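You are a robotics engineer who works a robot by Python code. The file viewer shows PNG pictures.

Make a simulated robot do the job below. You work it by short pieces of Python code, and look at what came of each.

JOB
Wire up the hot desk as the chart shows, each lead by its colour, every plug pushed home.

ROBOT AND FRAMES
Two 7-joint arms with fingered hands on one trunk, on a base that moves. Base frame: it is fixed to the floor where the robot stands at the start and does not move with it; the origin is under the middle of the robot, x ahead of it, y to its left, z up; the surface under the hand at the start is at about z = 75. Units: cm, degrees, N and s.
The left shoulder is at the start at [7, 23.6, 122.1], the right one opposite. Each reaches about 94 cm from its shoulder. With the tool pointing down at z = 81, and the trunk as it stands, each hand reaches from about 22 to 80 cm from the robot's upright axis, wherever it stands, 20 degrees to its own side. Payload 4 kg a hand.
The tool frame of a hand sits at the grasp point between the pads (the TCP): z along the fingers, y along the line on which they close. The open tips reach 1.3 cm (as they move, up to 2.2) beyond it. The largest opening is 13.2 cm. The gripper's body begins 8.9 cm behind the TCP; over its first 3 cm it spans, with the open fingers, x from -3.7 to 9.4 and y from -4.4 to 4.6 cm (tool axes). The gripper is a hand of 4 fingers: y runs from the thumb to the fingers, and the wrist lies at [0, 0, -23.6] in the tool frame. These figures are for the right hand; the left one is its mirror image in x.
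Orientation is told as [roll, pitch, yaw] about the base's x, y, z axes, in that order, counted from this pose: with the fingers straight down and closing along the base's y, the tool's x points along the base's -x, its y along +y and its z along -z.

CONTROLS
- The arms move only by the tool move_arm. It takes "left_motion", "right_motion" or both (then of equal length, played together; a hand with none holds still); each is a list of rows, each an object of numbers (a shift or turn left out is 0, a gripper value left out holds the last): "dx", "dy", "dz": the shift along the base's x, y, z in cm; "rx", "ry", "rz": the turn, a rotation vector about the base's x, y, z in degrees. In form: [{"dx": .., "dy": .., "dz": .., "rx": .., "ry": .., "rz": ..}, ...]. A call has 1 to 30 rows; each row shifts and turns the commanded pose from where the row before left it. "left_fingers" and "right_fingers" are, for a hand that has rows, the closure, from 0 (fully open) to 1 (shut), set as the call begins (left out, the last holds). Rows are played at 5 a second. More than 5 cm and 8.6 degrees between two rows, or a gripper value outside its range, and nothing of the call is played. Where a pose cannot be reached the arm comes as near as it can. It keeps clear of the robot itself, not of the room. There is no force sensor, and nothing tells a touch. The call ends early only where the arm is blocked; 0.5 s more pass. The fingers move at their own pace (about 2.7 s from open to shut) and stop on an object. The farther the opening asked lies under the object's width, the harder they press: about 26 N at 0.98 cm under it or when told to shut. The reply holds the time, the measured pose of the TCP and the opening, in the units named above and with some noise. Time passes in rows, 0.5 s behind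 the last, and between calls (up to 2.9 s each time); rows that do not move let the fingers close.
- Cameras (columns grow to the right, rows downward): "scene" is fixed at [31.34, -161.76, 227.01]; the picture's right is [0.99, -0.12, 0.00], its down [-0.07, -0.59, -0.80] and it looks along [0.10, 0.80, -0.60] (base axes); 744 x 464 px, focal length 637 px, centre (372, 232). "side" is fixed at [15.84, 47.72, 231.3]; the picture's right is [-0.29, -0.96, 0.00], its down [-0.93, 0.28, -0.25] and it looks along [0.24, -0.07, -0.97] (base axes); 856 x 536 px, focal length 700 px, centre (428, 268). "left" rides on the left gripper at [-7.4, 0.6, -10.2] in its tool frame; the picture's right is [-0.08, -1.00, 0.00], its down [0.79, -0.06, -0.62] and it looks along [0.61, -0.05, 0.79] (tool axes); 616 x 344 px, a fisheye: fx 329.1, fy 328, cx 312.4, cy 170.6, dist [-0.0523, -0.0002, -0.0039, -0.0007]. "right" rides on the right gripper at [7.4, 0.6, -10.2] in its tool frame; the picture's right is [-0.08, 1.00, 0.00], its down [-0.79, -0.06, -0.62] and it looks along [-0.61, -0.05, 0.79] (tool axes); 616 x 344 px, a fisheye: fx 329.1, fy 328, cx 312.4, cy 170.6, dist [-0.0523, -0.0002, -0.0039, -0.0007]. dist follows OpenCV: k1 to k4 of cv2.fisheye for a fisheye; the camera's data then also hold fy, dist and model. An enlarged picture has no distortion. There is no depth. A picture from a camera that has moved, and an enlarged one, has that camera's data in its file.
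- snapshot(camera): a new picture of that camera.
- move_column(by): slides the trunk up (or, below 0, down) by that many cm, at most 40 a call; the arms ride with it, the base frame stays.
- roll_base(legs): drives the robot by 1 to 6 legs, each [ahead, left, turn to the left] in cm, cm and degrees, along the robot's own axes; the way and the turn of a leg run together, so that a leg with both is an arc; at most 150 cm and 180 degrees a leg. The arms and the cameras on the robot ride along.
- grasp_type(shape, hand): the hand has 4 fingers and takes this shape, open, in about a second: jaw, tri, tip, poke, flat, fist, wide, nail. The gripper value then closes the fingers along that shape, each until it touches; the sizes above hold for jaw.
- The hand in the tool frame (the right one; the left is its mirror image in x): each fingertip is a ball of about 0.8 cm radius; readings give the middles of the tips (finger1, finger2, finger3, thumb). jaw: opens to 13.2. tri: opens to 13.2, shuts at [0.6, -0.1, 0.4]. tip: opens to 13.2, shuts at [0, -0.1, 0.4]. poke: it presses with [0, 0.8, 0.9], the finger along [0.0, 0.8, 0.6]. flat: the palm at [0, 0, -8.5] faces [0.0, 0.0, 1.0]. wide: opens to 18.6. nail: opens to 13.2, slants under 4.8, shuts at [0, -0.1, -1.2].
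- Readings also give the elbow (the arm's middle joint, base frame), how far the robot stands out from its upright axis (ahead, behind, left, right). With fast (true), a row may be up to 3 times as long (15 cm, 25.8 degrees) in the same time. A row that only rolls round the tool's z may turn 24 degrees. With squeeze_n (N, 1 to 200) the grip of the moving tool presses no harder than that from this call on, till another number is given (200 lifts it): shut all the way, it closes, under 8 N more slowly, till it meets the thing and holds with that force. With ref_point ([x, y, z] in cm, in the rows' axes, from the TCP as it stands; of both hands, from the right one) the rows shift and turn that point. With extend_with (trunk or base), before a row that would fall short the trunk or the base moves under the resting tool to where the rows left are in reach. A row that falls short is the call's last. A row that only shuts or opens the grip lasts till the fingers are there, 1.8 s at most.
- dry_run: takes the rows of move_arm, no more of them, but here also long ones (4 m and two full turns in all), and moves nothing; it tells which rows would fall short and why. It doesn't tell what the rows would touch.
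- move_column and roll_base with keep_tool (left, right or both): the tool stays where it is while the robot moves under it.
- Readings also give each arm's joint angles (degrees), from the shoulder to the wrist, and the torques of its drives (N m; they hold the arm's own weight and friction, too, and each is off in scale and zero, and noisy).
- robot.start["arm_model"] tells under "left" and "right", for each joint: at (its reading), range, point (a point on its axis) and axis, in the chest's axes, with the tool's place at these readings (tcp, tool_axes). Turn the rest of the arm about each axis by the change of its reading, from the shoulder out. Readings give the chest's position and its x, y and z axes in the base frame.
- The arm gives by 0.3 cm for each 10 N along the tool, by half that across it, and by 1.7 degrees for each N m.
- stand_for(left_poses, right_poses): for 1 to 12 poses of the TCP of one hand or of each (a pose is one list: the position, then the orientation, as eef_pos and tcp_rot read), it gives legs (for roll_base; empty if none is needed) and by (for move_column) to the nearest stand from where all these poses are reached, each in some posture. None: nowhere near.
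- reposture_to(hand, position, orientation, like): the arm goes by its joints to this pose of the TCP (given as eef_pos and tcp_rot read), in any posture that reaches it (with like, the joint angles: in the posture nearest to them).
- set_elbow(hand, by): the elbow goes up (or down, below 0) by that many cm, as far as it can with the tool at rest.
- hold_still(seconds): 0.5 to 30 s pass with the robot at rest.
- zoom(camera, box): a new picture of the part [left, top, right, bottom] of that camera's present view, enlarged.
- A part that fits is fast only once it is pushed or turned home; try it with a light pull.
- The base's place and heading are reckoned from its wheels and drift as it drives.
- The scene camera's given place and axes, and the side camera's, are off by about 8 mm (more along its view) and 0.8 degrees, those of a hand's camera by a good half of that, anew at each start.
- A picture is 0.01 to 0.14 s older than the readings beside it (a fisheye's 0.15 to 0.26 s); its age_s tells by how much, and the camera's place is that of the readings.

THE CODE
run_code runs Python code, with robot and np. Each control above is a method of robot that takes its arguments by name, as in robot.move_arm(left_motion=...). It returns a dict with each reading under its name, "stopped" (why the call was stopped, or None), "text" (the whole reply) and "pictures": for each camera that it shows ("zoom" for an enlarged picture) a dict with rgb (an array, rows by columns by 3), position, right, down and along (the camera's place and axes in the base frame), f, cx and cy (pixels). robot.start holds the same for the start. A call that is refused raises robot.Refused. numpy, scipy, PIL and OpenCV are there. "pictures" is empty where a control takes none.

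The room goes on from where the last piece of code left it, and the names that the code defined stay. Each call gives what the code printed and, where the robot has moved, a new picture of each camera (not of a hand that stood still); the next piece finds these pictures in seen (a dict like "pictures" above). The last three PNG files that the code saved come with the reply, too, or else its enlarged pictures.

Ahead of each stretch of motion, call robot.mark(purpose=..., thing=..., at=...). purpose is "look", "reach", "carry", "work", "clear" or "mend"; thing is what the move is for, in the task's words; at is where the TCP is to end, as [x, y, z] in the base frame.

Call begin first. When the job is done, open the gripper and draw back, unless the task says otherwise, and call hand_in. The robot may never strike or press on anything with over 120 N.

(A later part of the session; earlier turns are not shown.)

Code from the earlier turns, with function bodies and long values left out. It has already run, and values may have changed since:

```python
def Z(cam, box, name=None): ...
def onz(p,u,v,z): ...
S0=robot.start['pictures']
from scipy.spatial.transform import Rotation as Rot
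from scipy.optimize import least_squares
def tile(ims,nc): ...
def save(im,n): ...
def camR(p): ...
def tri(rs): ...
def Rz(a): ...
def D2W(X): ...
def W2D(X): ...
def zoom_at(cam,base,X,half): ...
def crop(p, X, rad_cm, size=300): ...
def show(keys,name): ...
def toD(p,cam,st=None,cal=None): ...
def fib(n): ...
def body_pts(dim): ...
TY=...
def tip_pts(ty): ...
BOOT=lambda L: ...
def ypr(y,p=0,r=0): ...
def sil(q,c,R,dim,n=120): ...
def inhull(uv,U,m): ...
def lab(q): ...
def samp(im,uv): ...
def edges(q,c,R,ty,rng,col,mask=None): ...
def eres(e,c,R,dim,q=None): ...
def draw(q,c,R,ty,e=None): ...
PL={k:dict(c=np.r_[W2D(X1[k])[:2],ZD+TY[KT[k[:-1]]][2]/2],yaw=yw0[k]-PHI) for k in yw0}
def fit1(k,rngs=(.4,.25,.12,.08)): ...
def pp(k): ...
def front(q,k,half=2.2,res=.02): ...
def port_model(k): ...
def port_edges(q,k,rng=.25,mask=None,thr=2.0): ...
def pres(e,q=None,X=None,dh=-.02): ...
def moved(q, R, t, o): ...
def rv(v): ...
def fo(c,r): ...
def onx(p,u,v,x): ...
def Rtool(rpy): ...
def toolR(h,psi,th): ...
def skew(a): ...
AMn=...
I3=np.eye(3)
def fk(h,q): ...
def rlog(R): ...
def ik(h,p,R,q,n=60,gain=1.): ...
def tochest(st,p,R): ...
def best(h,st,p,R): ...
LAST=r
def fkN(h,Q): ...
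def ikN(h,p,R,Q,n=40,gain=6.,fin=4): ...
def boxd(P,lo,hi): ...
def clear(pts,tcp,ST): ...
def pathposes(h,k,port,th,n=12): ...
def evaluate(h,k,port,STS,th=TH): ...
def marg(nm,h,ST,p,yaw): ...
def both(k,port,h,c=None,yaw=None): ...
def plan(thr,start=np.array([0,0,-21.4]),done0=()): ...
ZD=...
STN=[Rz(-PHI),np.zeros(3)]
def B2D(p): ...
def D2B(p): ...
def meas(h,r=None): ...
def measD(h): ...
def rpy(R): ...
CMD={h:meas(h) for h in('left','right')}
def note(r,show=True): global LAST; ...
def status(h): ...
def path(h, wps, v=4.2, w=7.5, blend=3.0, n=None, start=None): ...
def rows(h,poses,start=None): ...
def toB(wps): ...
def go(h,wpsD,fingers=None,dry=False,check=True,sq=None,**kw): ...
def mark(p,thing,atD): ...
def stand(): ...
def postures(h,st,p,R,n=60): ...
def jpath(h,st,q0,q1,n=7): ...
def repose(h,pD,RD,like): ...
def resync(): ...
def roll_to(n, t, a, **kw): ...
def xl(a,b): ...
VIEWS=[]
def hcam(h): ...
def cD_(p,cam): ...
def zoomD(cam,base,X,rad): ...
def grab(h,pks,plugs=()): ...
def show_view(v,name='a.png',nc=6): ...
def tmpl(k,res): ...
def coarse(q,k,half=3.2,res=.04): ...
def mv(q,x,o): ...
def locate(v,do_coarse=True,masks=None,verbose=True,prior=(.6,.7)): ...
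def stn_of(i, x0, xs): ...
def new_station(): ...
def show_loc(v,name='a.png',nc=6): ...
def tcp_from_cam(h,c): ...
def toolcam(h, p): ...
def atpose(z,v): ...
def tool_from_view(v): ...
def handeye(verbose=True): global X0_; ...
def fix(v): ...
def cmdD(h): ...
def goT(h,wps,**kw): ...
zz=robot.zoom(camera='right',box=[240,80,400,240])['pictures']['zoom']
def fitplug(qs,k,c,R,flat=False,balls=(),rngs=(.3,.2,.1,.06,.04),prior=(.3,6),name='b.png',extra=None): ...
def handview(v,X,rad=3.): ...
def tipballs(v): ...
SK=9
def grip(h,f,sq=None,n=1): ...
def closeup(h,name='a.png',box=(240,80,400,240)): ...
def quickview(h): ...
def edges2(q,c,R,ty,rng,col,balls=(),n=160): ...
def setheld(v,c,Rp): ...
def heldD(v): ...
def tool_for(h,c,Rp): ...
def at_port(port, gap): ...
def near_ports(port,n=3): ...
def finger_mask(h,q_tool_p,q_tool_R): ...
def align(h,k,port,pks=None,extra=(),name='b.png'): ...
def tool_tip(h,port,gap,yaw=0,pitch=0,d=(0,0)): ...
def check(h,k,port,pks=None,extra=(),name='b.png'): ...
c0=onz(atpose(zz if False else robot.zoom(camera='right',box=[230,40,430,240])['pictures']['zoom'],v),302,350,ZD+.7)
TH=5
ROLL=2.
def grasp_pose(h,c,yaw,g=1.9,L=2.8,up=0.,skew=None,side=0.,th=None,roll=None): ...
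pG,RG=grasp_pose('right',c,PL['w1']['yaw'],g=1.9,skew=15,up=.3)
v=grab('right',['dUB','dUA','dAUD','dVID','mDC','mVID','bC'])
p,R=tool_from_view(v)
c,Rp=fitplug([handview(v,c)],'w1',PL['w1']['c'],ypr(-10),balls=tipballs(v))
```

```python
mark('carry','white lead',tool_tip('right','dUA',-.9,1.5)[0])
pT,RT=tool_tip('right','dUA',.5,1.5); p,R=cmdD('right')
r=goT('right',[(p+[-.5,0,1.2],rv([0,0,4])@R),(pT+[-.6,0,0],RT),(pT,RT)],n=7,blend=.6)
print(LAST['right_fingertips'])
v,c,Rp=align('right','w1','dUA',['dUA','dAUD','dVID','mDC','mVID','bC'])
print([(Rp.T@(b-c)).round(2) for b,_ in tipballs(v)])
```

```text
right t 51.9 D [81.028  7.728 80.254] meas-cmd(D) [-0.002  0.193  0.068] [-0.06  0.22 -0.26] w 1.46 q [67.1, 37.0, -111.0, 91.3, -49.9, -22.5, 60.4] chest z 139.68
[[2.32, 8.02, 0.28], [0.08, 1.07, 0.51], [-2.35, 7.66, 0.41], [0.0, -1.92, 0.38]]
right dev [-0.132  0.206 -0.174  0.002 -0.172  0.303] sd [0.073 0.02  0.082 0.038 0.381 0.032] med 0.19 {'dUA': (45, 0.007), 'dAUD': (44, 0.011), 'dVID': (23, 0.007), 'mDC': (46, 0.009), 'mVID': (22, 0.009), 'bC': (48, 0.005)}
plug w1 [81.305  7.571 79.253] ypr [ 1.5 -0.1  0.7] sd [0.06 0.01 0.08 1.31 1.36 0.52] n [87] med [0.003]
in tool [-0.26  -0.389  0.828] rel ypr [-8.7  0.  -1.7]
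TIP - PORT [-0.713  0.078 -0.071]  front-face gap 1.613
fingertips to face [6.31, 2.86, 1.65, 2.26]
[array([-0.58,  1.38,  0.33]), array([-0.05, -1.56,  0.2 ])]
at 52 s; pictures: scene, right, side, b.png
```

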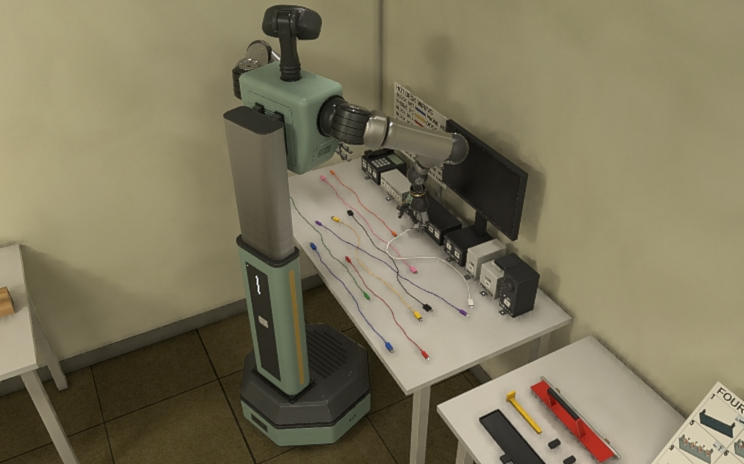

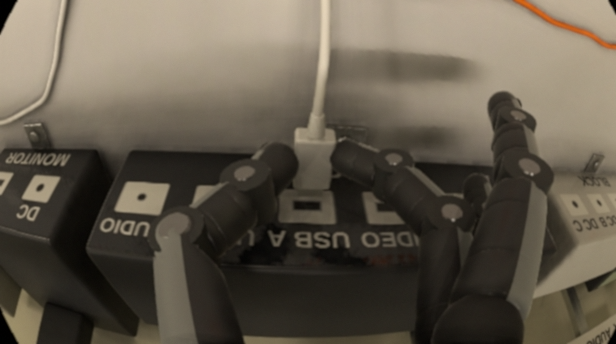

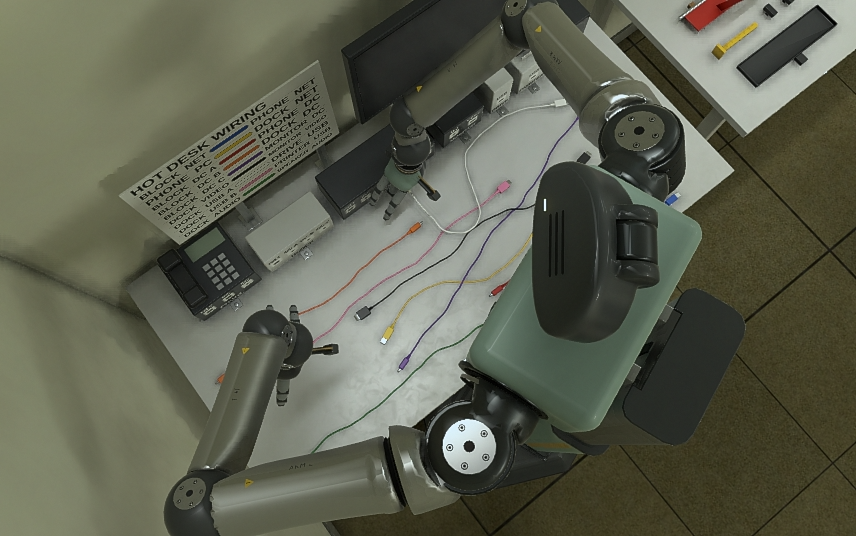

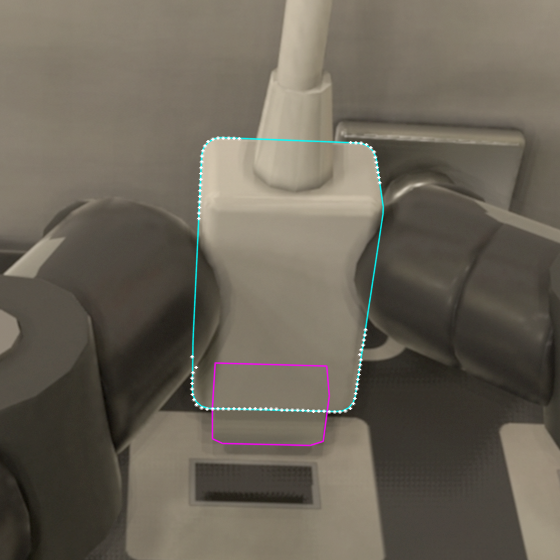

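```python
def fixedview(cam,X,pks,rad=3.2):
    # a zoom of a fixed camera, shifted to fit the port plates nearby
    qs={k:toD(zoomD(cam,S0[cam],pp(k),2.6),cam) for k in pks}; q=toD(zoomD(cam,S0[cam],X,rad),cam)
    E=[e for e in(port_edges(crop(qs[k],pp(k),2.3,240),k,.12) for k in pks) if len(e['P'])>10]
    R=camR(q)
    s=least_squares(lambda x:np.concatenate([pres(e,moved(e['q'],I3,R[:,:2]@x,X))/.02 for e in E]+[x]),np.zeros(2),loss='cauchy')
    print(cam,'shift',s.x); q['position']=q['position']+R[:,:2]@s.x; return q
qs_=fixedview('scene',c,['dUB','dAUD','mDC'])
save(draw(crop(qs_,c,3,700),c,Rp,'USB'),'a.png')
```

```text
scene shift [0.013 0.019]
at 52 s; pictures: a.png
```

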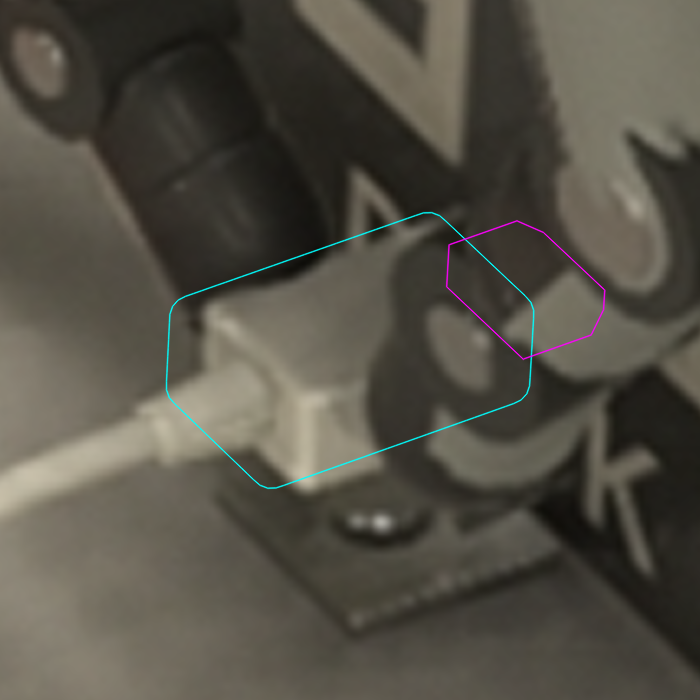

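```python
print(v['base'].get('age_s'))
v,c,Rp=align('right','w1','dUA',['dUA','dAUD','dVID','mDC','mVID','bC']); print(v['base'].get('age_s'))
r=note(robot.hold_still(seconds=0.5)); status('right'); print(LAST['right_fingertips'])
v,c,Rp=align('right','w1','dUA',['dUA','dAUD','dVID','mDC','mVID','bC'])
qs_=fixedview('scene',c,['dUB','dAUD','mDC'])
save(draw(crop(qs_,c,3,700),c,Rp,'USB'),'a.png')
```

```text
0.234
right dev [-0.132  0.205 -0.173  0.003 -0.169  0.304] sd [0.073 0.021 0.082 0.038 0.381 0.032] med 0.19 {'dUA': (45, 0.007), 'dAUD': (44, 0.011), 'dVID': (23, 0.008), 'mDC': (46, 0.009), 'mVID': (22, 0.009), 'bC': (47, 0.004)}
plug w1 [81.305  7.569 79.248] ypr [ 1.5 -0.   0.6] sd [0.06 0.01 0.07 1.27 1.33 0.5 ] n [87] med [0.003]
in tool [-0.26  -0.391  0.833] rel ypr [-8.7  0.1 -1.8]
TIP - PORT [-0.713  0.075 -0.08 ]  front-face gap 1.612
fingertips to face [6.31, 2.86, 1.65, 2.26]
0.234
right t 52.4 D [81.016  7.7   80.244] meas-cmd(D) [-0.013  0.165  0.058] [-0.05  0.12 -0.36] w 1.46 q [67.0, 37.0, -111.0, 91.3, -49.9, -22.5, 60.4] chest z 139.68
[[2.32, 8.02, 0.28], [0.08, 1.07, 0.51], [-2.35, 7.66, 0.41], [0.0, -1.92, 0.38]]
right dev [ 0.117  0.189 -0.098 -0.05  -0.153  0.273] sd [0.072 0.02  0.08  0.038 0.375 0.032] med 0.18 {'dUA': (38, 0.007), 'dAUD': (44, 0.01), 'dVID': (25, 0.004), 'mDC': (47, 0.01), 'mVID': (22, 0.006), 'bC': (48, 0.005)}
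plug w1 [81.549  7.516 79.29 ] ypr [ 1.3 -0.5  0.1] sd [0.06 0.01 0.07 1.29 1.33 0.51] n [87] med [0.002]
in tool [-0.271 -0.391  0.844] rel ypr [-8.8 -0.4 -2.3]
TIP - PORT [-0.468  0.014 -0.018]  front-face gap 1.368
fingertips to face [6.06, 2.62, 1.41, 2.03]
scene shift [0.013 0.018]
at 52 s; pictures: scene, side, b.png, a.png
```

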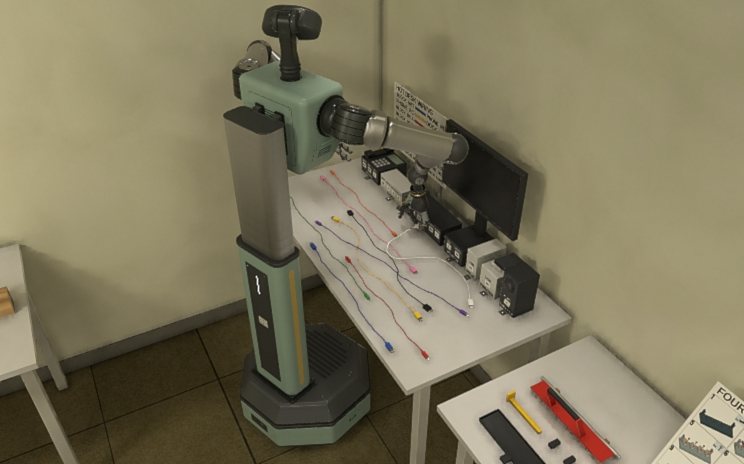

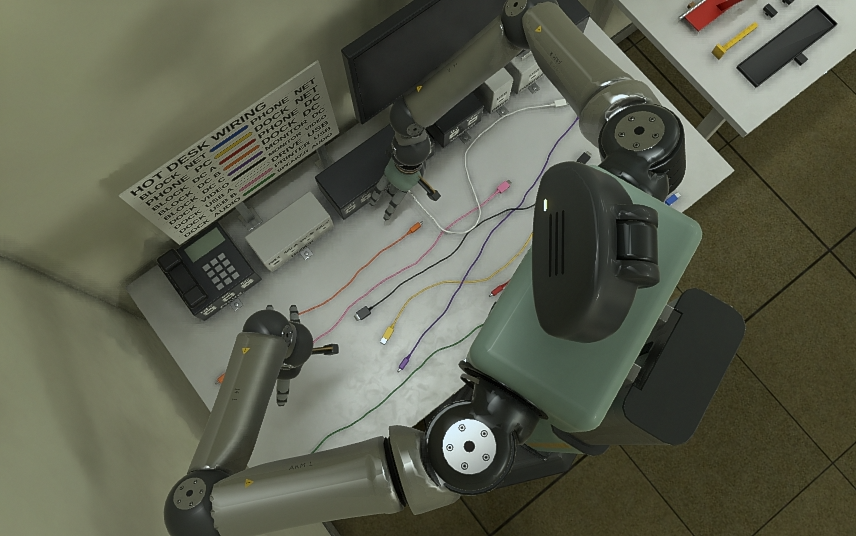

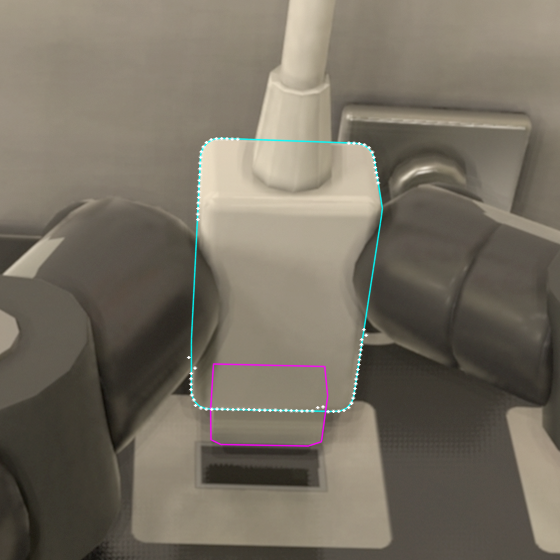

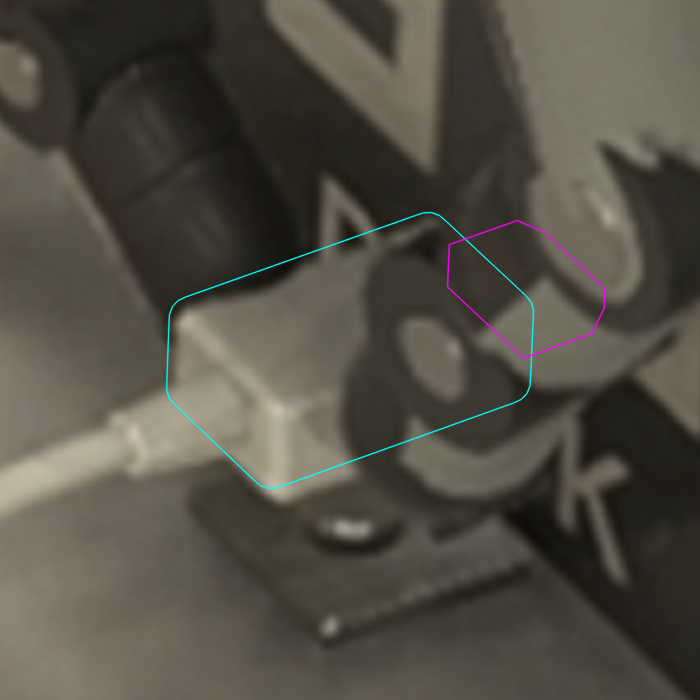

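```python
STALE=list(VIEWS[5:]); del VIEWS[5:]
VIEWS.append(v)
qh=crop(handview(v,c),c,2.8,560); qsn=crop(qs_,c,3,700); cc,RR=c.copy(),Rp.copy(); dim0=np.array(TY['USB'][:4]); keepdim=list(TY['USB'])
for rg in(.2,.12,.08,.06):
    eh=edges2(qh,cc,RR,'USB',min(rg,.06),'w',tipballs(v)); es=edges2(qsn,cc,RR,'USB',rg,'w'); m=(es['E'][:,0]<335)&~((es['E'][:,0]>200)&(es['E'][:,1]<320))
    for kk in('ia','ib','f','E','N'): es[kk]=es[kk][m]
    def f(x):
        d=x[6:10]; return np.r_[eres(eh,cc+x[:3],rv(x[3:6])@RR,d)/.01,eres(es,cc+x[:3],rv(x[3:6])@RR,d)/.03,(d-dim0)/[.02,.02,.02,.02]]
    s=least_squares(f,np.r_[np.zeros(6),TY['USB'][:4]],loss='soft_l1'); cc=cc+s.x[:3]; RR=rv(s.x[3:6])@RR; TY['USB'][:4]=list(s.x[6:])
print(cc,Rot.from_matrix(RR).as_euler('ZYX',degrees=True),TY['USB'],'tip',cc+RR[:,0]*2.3-pp('dUA'))
save(tile([draw(qh,cc,RR,'USB',eh),draw(qsn,cc,RR,'USB',es)],2),'a.png')
```

```text
[81.664  7.532 79.149] [ 1.293 -1.445  0.3  ] [np.float64(2.7922489270599486), np.float64(1.7022520153427698), np.float64(1.1072639478695208), np.float64(0.16289446132464427), 0.9, 1.2, 0.45] tip [-0.351  0.03  -0.121]
at 52 s; pictures: a.png
```

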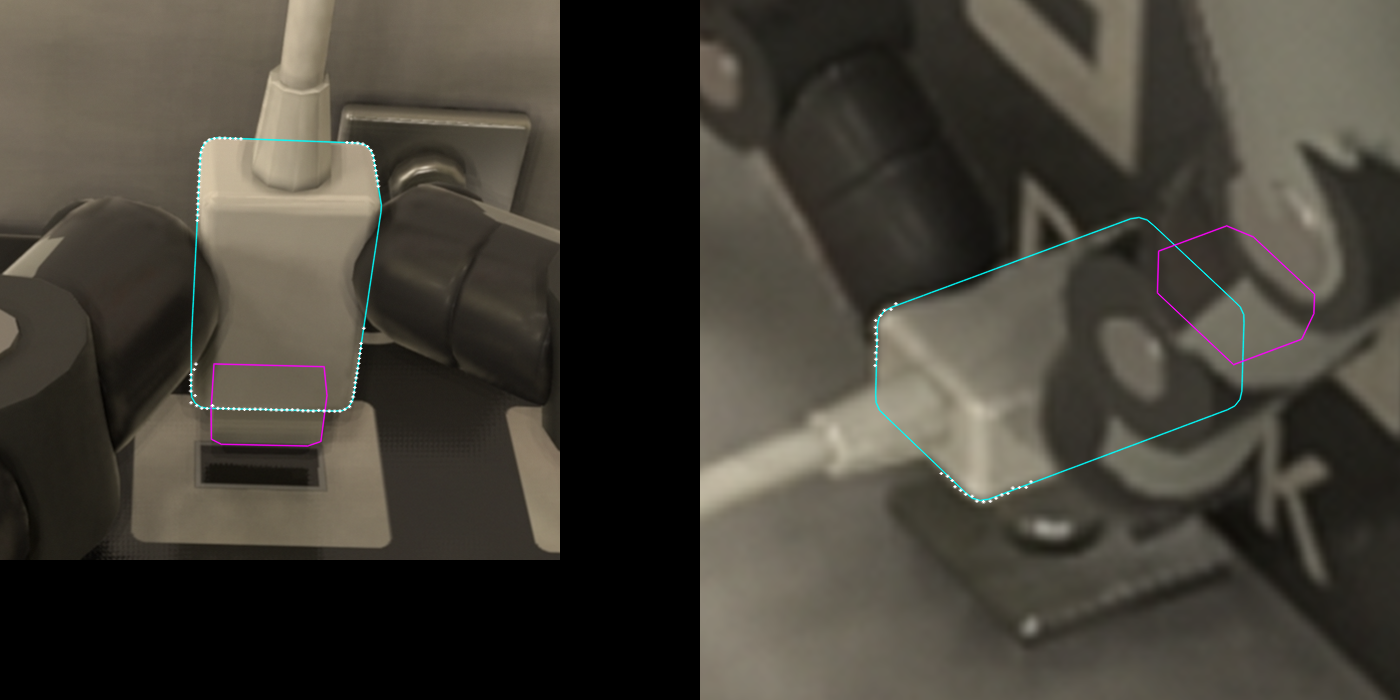

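```python
TY['USB'][:4]=[2.8,1.7,1.1,.16]
def steps(h,ds,settle=2,**kw):
    # small straight steps given in the desk frame
    p,R=CMD[h]; ps=[]
    for d in list(ds)+[[0,0,0]]*settle: p=p+STN[0].T@np.array(d,float); ps.append((p,R))
    a={h+'_motion':rows(h,ps)}; a.update(kw); r=note(robot.move_arm(**a)); CMD[h]=ps[-1]; status(h); print(LAST[h+'_fingertips'],LAST[h+'_joint torques']); return r
setheld(v,cc,RR)
mark('work','white lead',tool_tip('right','dUA',-.9,1.5)[0])
r=steps('right',[[.05,-.02,.10],[.15,0,0],[.22,0,0],[.23,0,0]])
v,c,Rp=check('right','w1','dUA',['dUA','dAUD','dVID','mDC','mVID','bC'])
```

```text
in tool [-0.373 -0.401  0.995] rel ypr [-8.8 -1.3 -2.1]
right t 53.7 D [81.638  7.788 80.294] meas-cmd(D) [-0.042  0.274  0.008] [-0.06  0.22 -0.36] w 1.45 q [67.2, 36.9, -110.8, 90.4, -50.0, -21.8, 59.8] chest z 139.72
[[2.32, 8.02, 0.28], [0.08, 1.07, 0.51], [-2.35, 7.66, 0.41], [0.0, -1.92, 0.38]] [19.28, 2.76, 6.46, -0.11, 0.36, -0.7, -0.15]
right dev [ 0.065  0.28  -0.074 -0.063 -0.111  0.177] sd [0.074 0.026 0.079 0.043 0.386 0.035] med 0.2 {'dUA': (29, 0.01), 'dAUD': (44, 0.011), 'dVID': (19, 0.01), 'mDC': (47, 0.009), 'mVID': (17, 0.005), 'bC': (47, 0.005)}
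plug w1 [82.131  7.506 79.249] ypr [ 1.9 -2.6  0.2] sd [0.06 0.01 0.08 1.28 1.55 0.54] n [90] med [0.002]
in tool [-0.346 -0.383  0.948] rel ypr [-8.1 -2.6 -2.1]
TIP - PORT [0.114 0.03  0.026]  front-face gap 0.785
fingertips to face [5.56, 2.12, 0.91, 1.53]
pushed back by [-0.148 -0.016 -0.045]
at 54 s; pictures: scene, right, side, b.png
```

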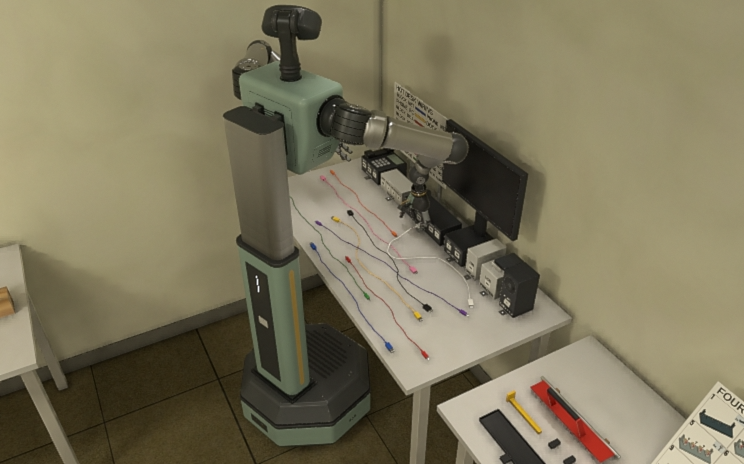

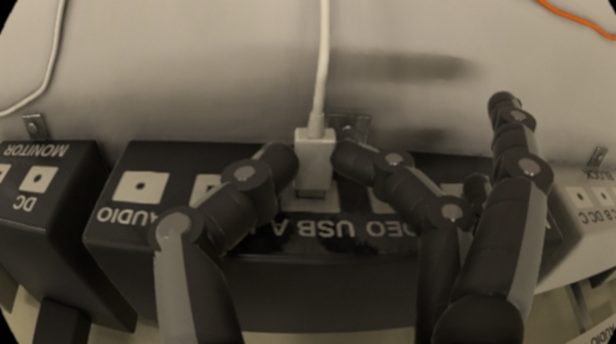

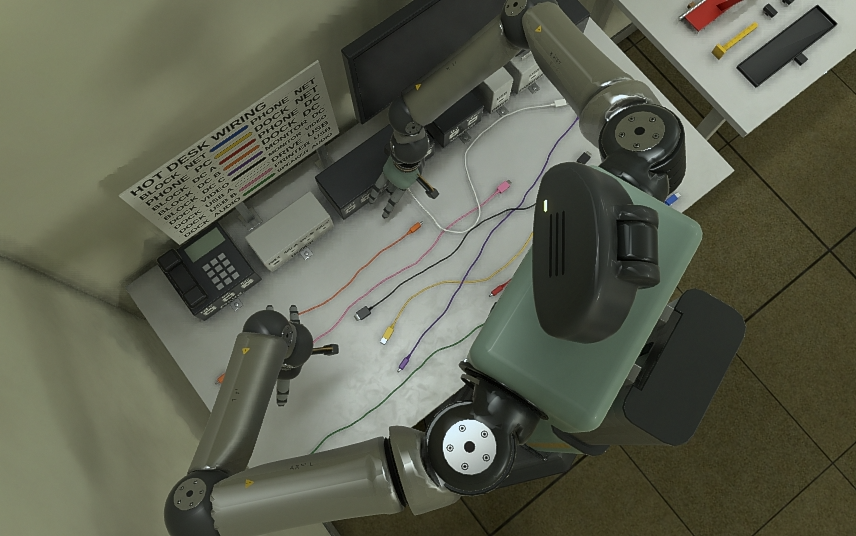

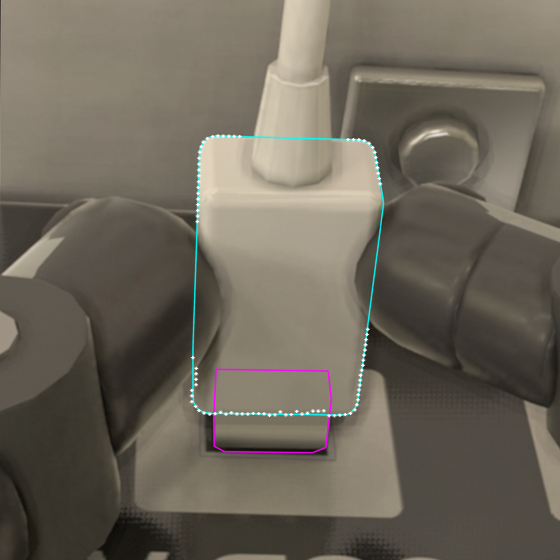

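```python
r=grip('right',1.0,16,n=4)
v,c,Rp=check('right','w1','dUA',['dUA','dAUD','dVID','mDC','mVID','bC'])
print([(Rp.T@(b-c)).round(2) for b,_ in tipballs(v)])
```

```text
right t 54.6 D [81.654  7.749 80.294] meas-cmd(D) [-0.025  0.234  0.007] [-0.06  0.22 -0.36] w 1.38 q [67.2, 36.9, -110.8, 90.4, -50.1, -21.8, 59.9] chest z 139.72
[[2.29, 7.86, 0.29], [-0.05, 0.99, 0.52], [-2.28, 7.82, 0.25], [0.05, -1.76, 0.32]] [19.21, 2.63, 6.77, 0.07, 0.57, -0.69, -0.18]
right dev [ 0.072  0.296 -0.074 -0.057 -0.125  0.163] sd [0.073 0.022 0.077 0.04  0.381 0.032] med 0.17 {'dUA': (32, 0.012), 'dAUD': (44, 0.01), 'dVID': (15, 0.005), 'mDC': (47, 0.009), 'mVID': (17, 0.006), 'bC': (46, 0.005)}
plug w1 [82.158  7.499 79.263] ypr [ 2.2 -2.6 -0. ] sd [0.06 0.01 0.08 1.16 1.47 0.53] n [82] med [0.002]
in tool [-0.344 -0.362  0.938] rel ypr [-7.8 -2.4 -2.4]
TIP - PORT [0.141 0.033 0.036]  front-face gap 0.758
fingertips to face [5.47, 1.95, 0.98, 1.58]
pushed back by [-0.115 -0.042 -0.042]
[array([-0.49,  1.28,  0.47]), array([-0.22, -1.46,  0.35])]
at 55 s; pictures: scene, side, b.png
```

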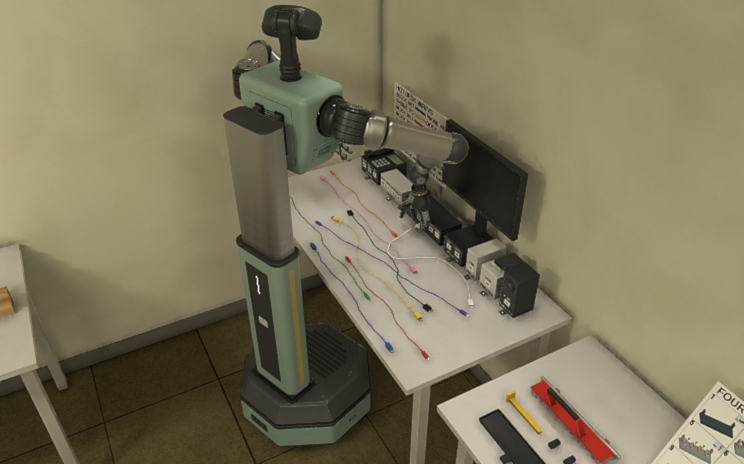

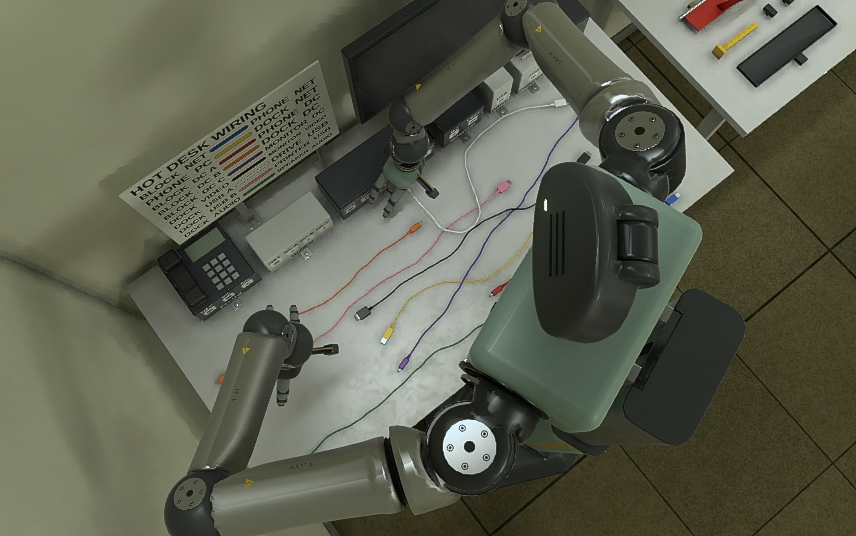

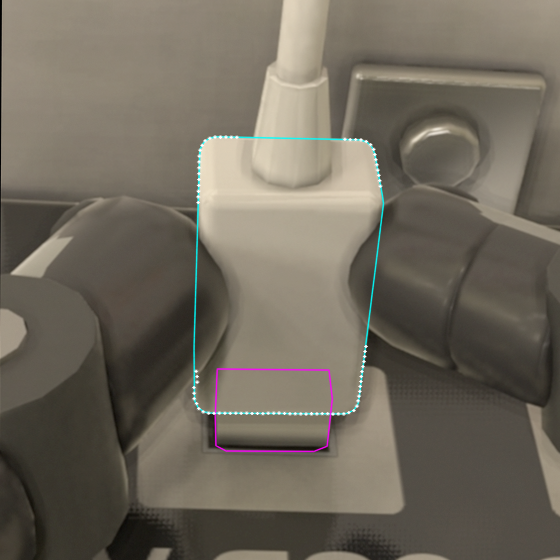

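```python
r=steps('right',[[.2,0,.02],[.2,0,.02]])
v,c,Rp=check('right','w1','dUA',['dUA','dAUD','dVID','mDC','mVID','bC'])
print([(Rp.T@(b-c)).round(2) for b,_ in tipballs(v)])
```

```text
right t 55.5 D [81.843  7.552 80.284] meas-cmd(D) [-0.237  0.037 -0.043] [ 0.07  0.04 -0.25] w 1.37 q [67.3, 37.0, -110.8, 90.2, -49.8, -21.8, 59.4] chest z 139.7
[[2.26, 7.64, 0.33], [0.02, 1.16, 0.52], [-2.28, 7.82, 0.25], [0.05, -1.76, 0.32]] [20.9, 3.5, 7.6, -1.58, 1.06, -1.56, -0.22]
right dev [ 0.1    0.247 -0.109 -0.28   0.072  0.241] sd [0.073 0.022 0.076 0.041 0.38  0.032] med 0.17 {'dUA': (26, 0.002), 'dAUD': (44, 0.01), 'dVID': (17, 0.008), 'mDC': (47, 0.01), 'mVID': (16, 0.003), 'bC': (47, 0.004)}
plug w1 [82.312  7.485 79.289] ypr [ 2.6 -1.5 -0.3] sd [0.06 0.01 0.08 1.09 1.41 0.48] n [86] med [0.002]
in tool [-0.305 -0.343  0.954] rel ypr [-7.5 -1.3 -2.7]
TIP - PORT [0.295 0.037 0.022]  front-face gap 0.604
fingertips to face [5.22, 1.86, 0.8, 1.39]
pushed back by [-0.324 -0.07  -0.037]
[array([-0.55,  1.42,  0.48]), array([-0.2 , -1.47,  0.36])]
at 56 s; pictures: scene, side, b.png
```

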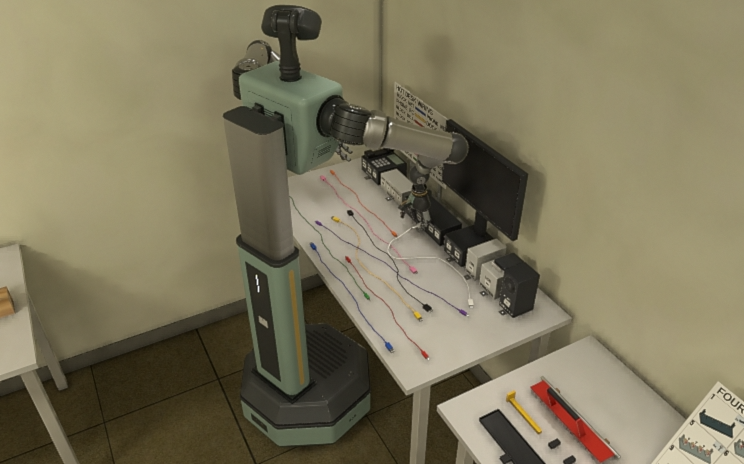

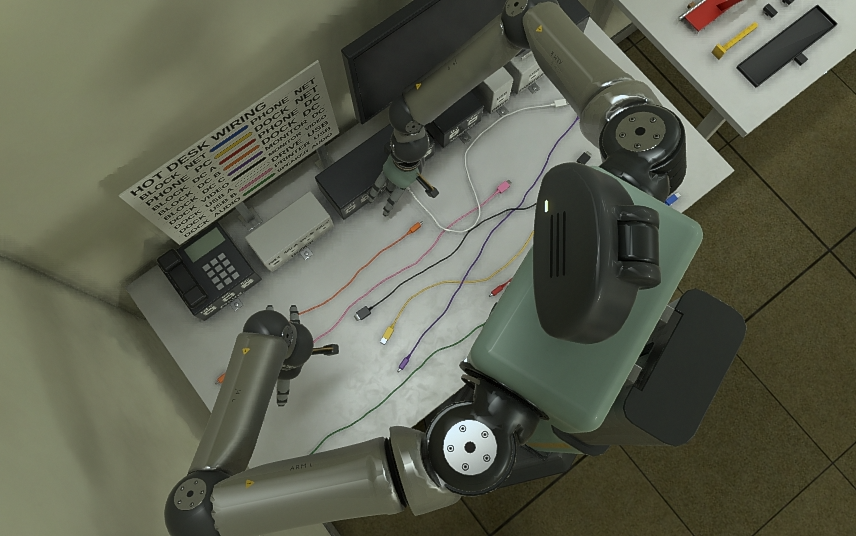

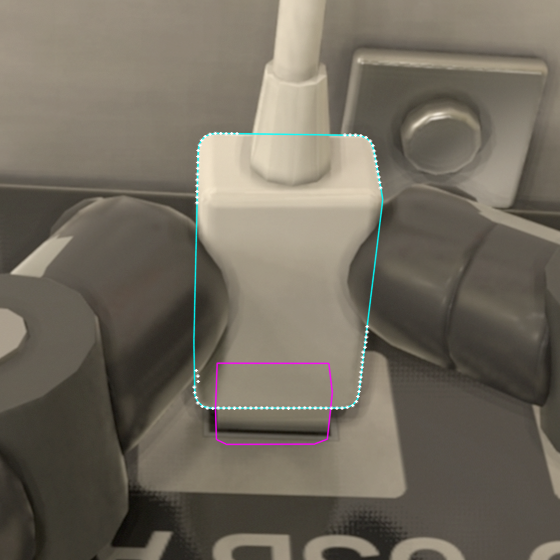

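```python
r=steps('right',[[.2,.02,.02],[.2,.02,0],[.2,0,0]])
v,c,Rp=check('right','w1','dUA',['dUA','dAUD','dVID','mDC','mVID','bC'])
print([(Rp.T@(b-c)).round(2) for b,_ in tipballs(v)])
```

```text
right t 56.6 D [82.02   7.64  80.424] meas-cmd(D) [-0.659  0.086  0.077] [-0.26  0.18 -0.08] w 1.37 q [67.3, 36.6, -110.6, 89.3, -50.2, -21.0, 59.1] chest z 139.59
[[2.26, 7.64, 0.33], [0.02, 1.16, 0.52], [-2.28, 7.82, 0.25], [0.05, -1.76, 0.32]] [24.74, 2.83, 9.07, -3.63, 2.1, -2.5, -0.22]
right dev [ 0.106  0.273 -0.182 -0.141 -0.283  0.286] sd [0.073 0.024 0.073 0.043 0.376 0.033] med 0.16 {'dUA': (25, 0.002), 'dAUD': (44, 0.01), 'dVID': (15, 0.027), 'mDC': (46, 0.008), 'mVID': (12, 0.003), 'bC': (46, 0.004)}
plug w1 [82.503  7.523 79.29 ] ypr [ 1.4 -1.9 -0.6] sd [0.06 0.01 0.08 1.11 1.49 0.48] n [86] med [0.002]
in tool [-0.266 -0.349  0.939] rel ypr [-8.8 -1.8 -2.9]
TIP - PORT [0.487 0.027 0.039]  front-face gap 0.412
fingertips to face [5.0, 1.63, 0.58, 1.15]
pushed back by [-0.692 -0.058 -0.067]
[array([-0.54,  1.42,  0.48]), array([-0.12, -1.47,  0.34])]
at 57 s; pictures: scene, side, b.png
```

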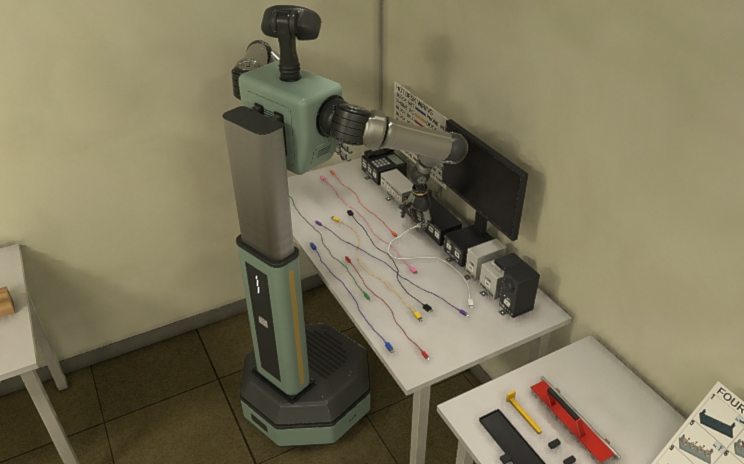

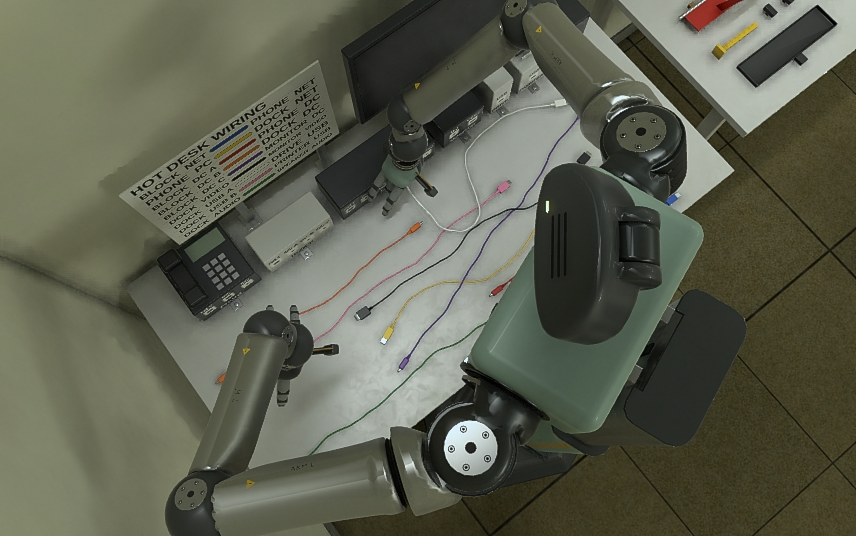

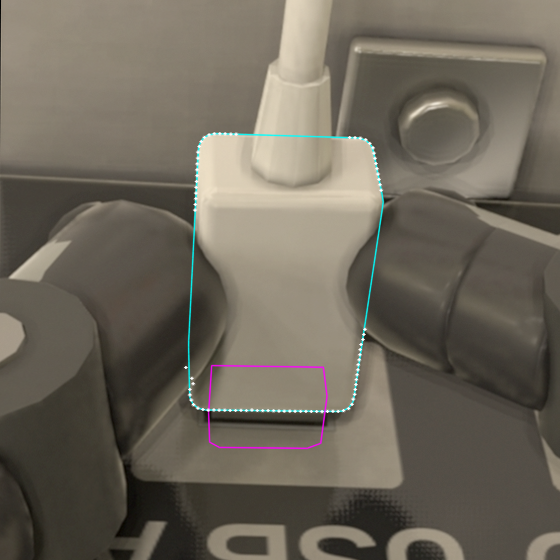

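```python
r=steps('right',[[0,0,0],[.2,0,0],[.2,0,0],[.2,0,0]],right_fingers=1.0,squeeze_n=24)
v,c,Rp=check('right','w1','dUA',['dUA','dAUD','dVID','mDC','mVID','bC'])
print([(Rp.T@(b-c)).round(2) for b,_ in tipballs(v)])
```

```text
right t 57.9 D [82.403  7.623 80.424] meas-cmd(D) [-0.877  0.068  0.077] [-0.1   0.41 -0.26] w 1.4 q [67.4, 36.4, -110.4, 88.2, -50.3, -20.2, 58.6] chest z 139.68
[[2.34, 7.79, 0.25], [0.02, 1.16, 0.52], [-2.28, 7.82, 0.25], [0.05, -1.76, 0.32]] [26.7, 3.88, 9.91, -5.21, 2.59, -3.38, -0.25]
right dev [ 0.139  0.248 -0.127 -0.12  -0.143  0.256] sd [0.075 0.034 0.071 0.051 0.383 0.042] med 0.16 {'dUA': (17, 0.005), 'dAUD': (44, 0.01), 'mDC': (46, 0.008), 'mVID': (8, 0.002), 'bC': (45, 0.004)}
plug w1 [82.872  7.542 79.391] ypr [ 0.8  0.8 -1.3] sd [0.06 0.01 0.08 1.05 1.29 0.43] n [86] med [0.001]
in tool [-0.194 -0.319  0.869] rel ypr [-9.5  0.7 -3.6]
TIP - PORT [0.858 0.019 0.029]  front-face gap 0.042
fingertips to face [4.65, 1.17, 0.13, 0.7]
pushed back by [-0.839 -0.052 -0.028]
[array([-0.49,  1.39,  0.41]), array([-0.04, -1.49,  0.25])]
at 58 s; pictures: scene, right, side, b.png
```

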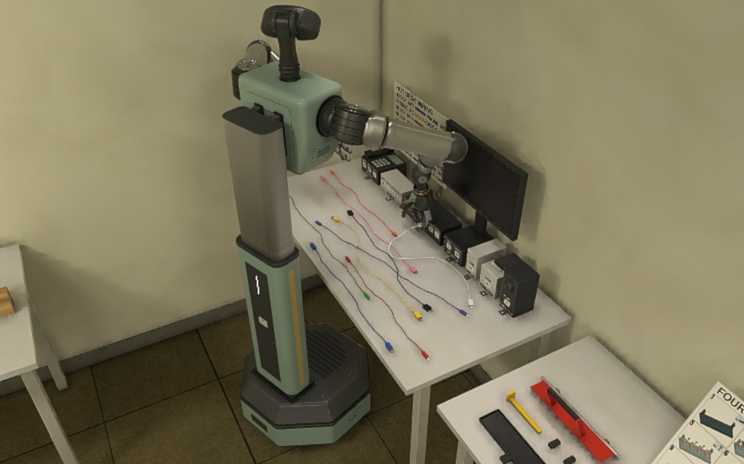

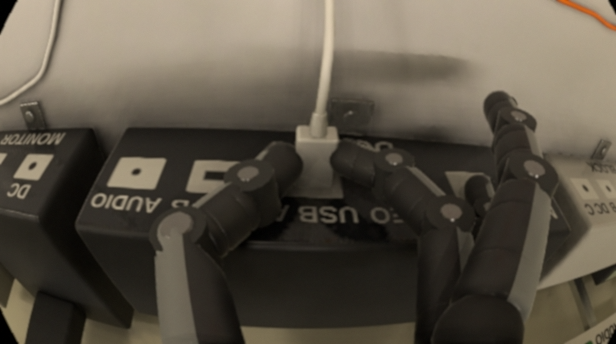

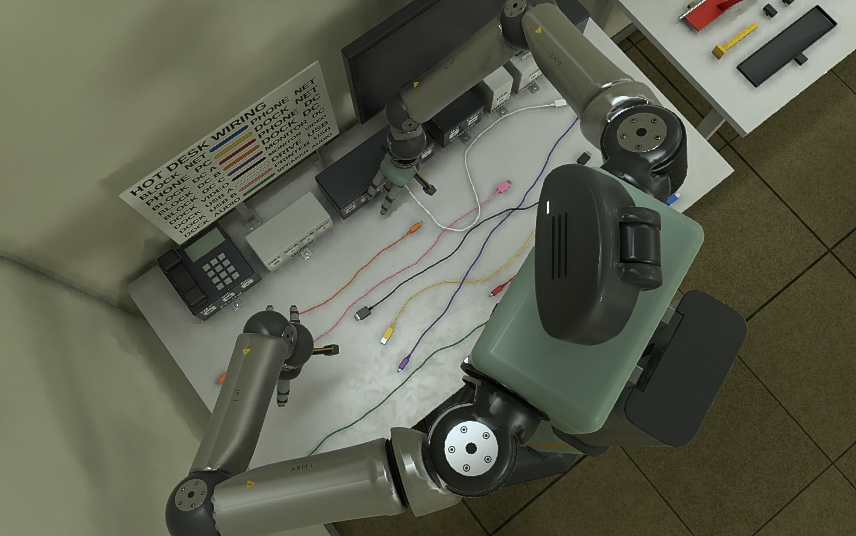

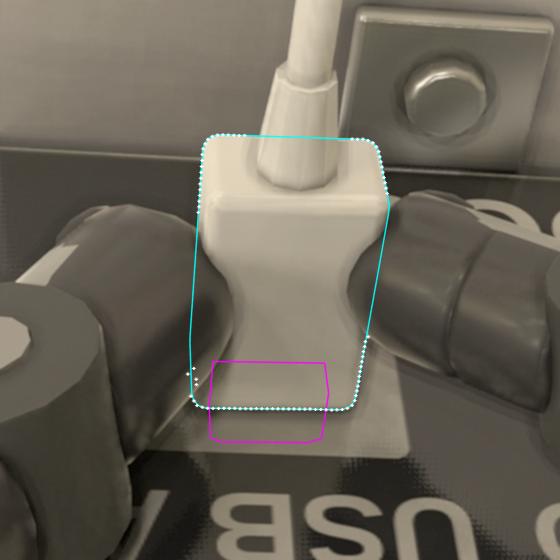

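```python
r=steps('right',[[-.35,0,0],[-.45,0,0],[-.3,0,0]])
v,c,Rp=check('right','w1','dUA',['dUA','dAUD','dVID','mDC','mVID','bC'])
```

```text
right t 59.0 D [82.25   7.697 80.304] meas-cmd(D) [ 0.07   0.142 -0.043] [-0.08 -0.29 -0.37] w 1.39 q [67.1, 36.9, -110.3, 89.6, -49.9, -21.9, 59.2] chest z 139.75
[[2.34, 7.79, 0.25], [0.02, 1.02, 0.49], [-2.28, 7.82, 0.25], [0.05, -1.76, 0.32]] [17.56, 1.49, 6.26, 2.35, 0.75, 0.13, -0.27]
right dev [ 0.116  0.083 -0.177 -0.07  -0.158  0.2  ] sd [0.075 0.027 0.074 0.046 0.388 0.037] med 0.16 {'dUA': (20, 0.004), 'dAUD': (43, 0.01), 'dVID': (9, 0.035), 'mDC': (45, 0.009), 'mVID': (8, 0.003), 'bC': (46, 0.004)}
plug w1 [82.888  7.547 79.331] ypr [ 0.7 -0.6 -1.5] sd [0.06 0.01 0.07 1.15 1.31 0.47] n [83] med [0.002]
in tool [-0.311 -0.346  0.907] rel ypr [-9.3 -0.1 -3.9]
TIP - PORT [0.874 0.022 0.028]  front-face gap 0.026
fingertips to face [4.73, 1.26, 0.2, 0.82]
pushed back by [ 0.146 -0.043 -0.065]
at 59 s; pictures: scene, side, b.png
```

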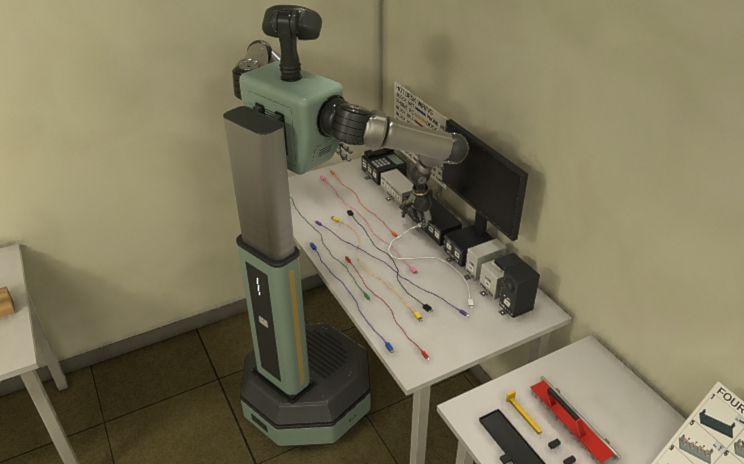

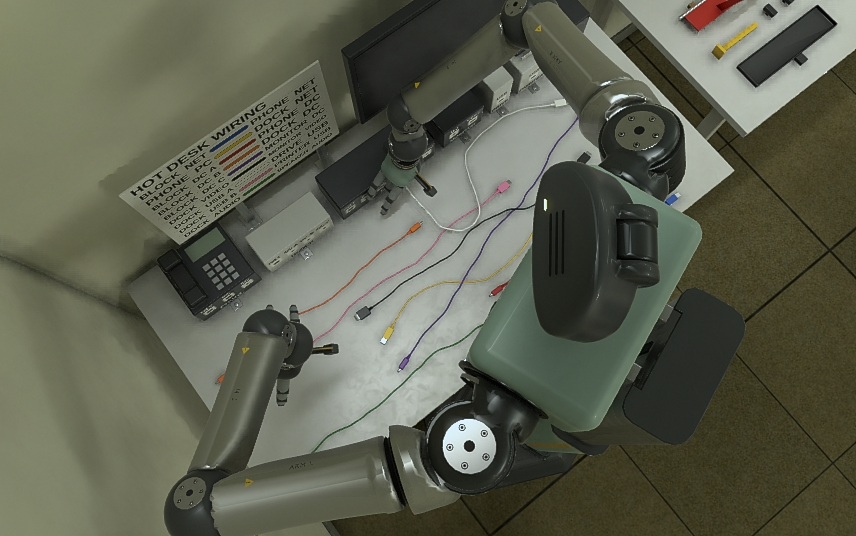

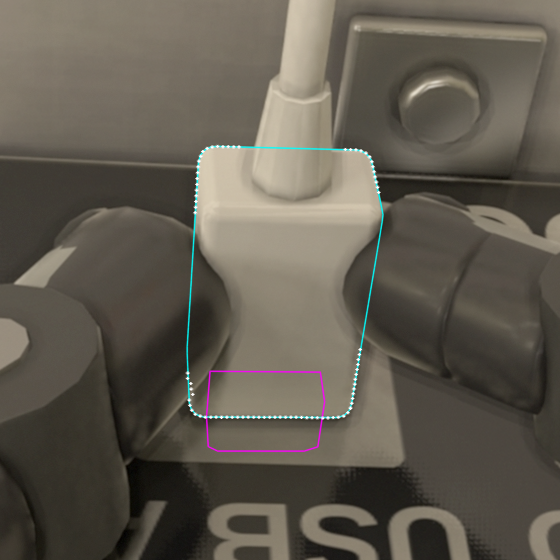

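```python
DONE={'w1':'dUA'}
xs=np.arange(6,79,8.); ys=np.arange(-76,45,8.)
SE=np.array([[72,80,-98,90,-32,-8,6],[88,12,-115,98,-62,-37,84],[126,12,-110,82,-60,36,65],[90,40,-100,80,-50,30,60],[65,0,-120,50,-30,0,30]],float)
MAP0={}
for col in(8,18):
    G=np.array([[x,y,ZD+3-122.1-col] for x in xs for y in ys]); P=np.repeat(G,len(SE),0); Q=np.tile(SE,(len(G),1))
    Q,e,m,pts=ikN('right',P,toolR('right',9,3),Q,70,10); lo,hi=AMn['right']['rg'].T; m=np.minimum(Q-lo,hi-Q)[:,:6].min(1)
    ST=np.tile([0,0,0,col],(len(P),1)).astype(float)
    sc=np.where(e<.3,np.minimum(np.minimum(np.minimum(m,4*clear(pts,P,ST)),88-np.abs(Q[:,5])),Q[:,3]-12),-3*e).reshape(len(xs),len(ys),-1)
    b=sc.argmax(2); q7=np.take_along_axis(Q[:,6].reshape(sc.shape),b[...,None],2)[...,0]; sc=sc.max(2); MAP0[col]=sc
    print('col',col); print('   '+''.join(f'{y:4.0f}' for y in ys[::-1])+'  | q7')
    for i in range(len(xs))[::-1]: print(f'{xs[i]:3.0f}'+''.join(f'{a:4.0f}' if a>0 else '   .' for a in sc[i,::-1])+'  |'+''.join(f'{a:5.0f}' if s>0 else '    .' for a,s in zip(q7[i,::-1],sc[i,::-1])))
print(stand())
```

```text
col 8
     44  36  28  20  12   4  -4 -12 -20 -28 -36 -44 -52 -60 -68 -76  | q7
 78   .   .   .   .   .   .   .   .   .   .   .   .   .   .   .   .  |    .    .    .    .    .    .    .    .    .    .    .    .    .    .    .    .
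 70   .   .   .   .   .   .   .   .   3   4   .   .   .   .   .   .  |    .    .    .    .    .    .    .    .   37   30    .    .    .    .    .    .
 62   .   .   .   .   .   4  22  25  26  27  28  28  15   .   .   .  |    .    .    .    .    .   51   42   41   35   27   17    7   -0    .    .    .
 54   .   .   .   .   4  19  25  26  27  27  28  29  29  30   .   .  |    .    .    .    .   49   57   58   53   44   35   24   13    2  -10    .    .
 46   .   .   .   .  11  22  24  25  26  27  28  30  31  31  32   .  |    .    .    .    .   70   73   70   62   52   40   28   16    4   -7  -18    .
 38   .   .   .   .  12  21  23  24  25  26  29  32  33  34  35  24  |    .    .    .    .   85   86   82   72   59   44   29   16    4   -6  -17  -26
 30   .   .   .   .   9  19  21  21  17  17  21  27  37  40  40  39  |    .    .    .    .   98   99   95   83   66   45   27   13    2   -8  -17  -26
 22   .   .   .   .   4  13  17  13   9   9  12  19  29  41  45  45  |    .    .    .    .  111  114  111   99   73   41   20    7   -3  -10  -17  -24
 14   .   .   .   .   .   5  10   8   4   3   7  14  25  37  39  39  |    .    .    .    .    .  130  132  125   84   22    4   -4  -12  -14  -18  -21
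  6   .   .   .   .   .   .   .   .   2   2   6  13  23  33  31  30  |    .    .    .    .    .    .    .    .   64  -31  -19  -16  -18  -17  -18  -16
col 18
     44  36  28  20  12   4  -4 -12 -20 -28 -36 -44 -52 -60 -68 -76  | q7
 78   .   .   .   .   .   .   .   .   .   .   .   .   .   .   .   .  |    .    .    .    .    .    .    .    .    .    .    .    .    .    .    .    .
 70   .   .   .   .   .   .   .   .   .   .   .   .   .   .   .   .  |    .    .    .    .    .    .    .    .    .    .    .    .    .    .    .    .
 62   .   .   .   .   .   .   .  16  24  25  18   6   .   .   .   .  |    .    .    .    .    .    .    .   30   24   18   12   21    .    .    .    .
 54   .   .   .   .   2  13  27  31  33  35  36  38  29   3   .   .  |    .    .    .    .  -40   31   41   40   34   26   17    8   -1   16    .    .
 46   .   .   .   .   9  22  28  31  33  36  38  40  41  37   6   .  |    .    .    .    .   37   51   54   48   40   30   20   10    1   -7    4    .
 38   .   .   .   2  14  23  27  30  34  38  41  43  45  46  35   .  |    .    .    .   22   58   67   64   55   44   32   20    9    1   -8  -13    .
 30   .   .   .   1  14  21  24  29  34  34  36  42  46  45  45  22  |    .    .    .   47   72   78   73   61   45   29   17    8   -0   -7  -14  -14
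 22   .   .   .   .  12  17  21  28  26  26  29  35  44  44  44  37  |    .    .    .    .   84   89   82   65   40   22   11    3   -3   -8  -12  -13
 14   .   .   .   .   7  12  15  24  21  21  24  31  40  41  42  42  |    .    .    .    .   94  100   94   64   27    7   -0   -4   -7   -9  -10   -9
  6   .   .   .   .   .   5   7  14  20  20  23  30  39  40  40  42  |    .    .    .    .    .  113  110   63  -20  -16  -14  -12  -11  -10   -7   -2
[29.828 10.446 20.162 17.65 ]
at 59 s; pictures: none, as the robot has not moved
```

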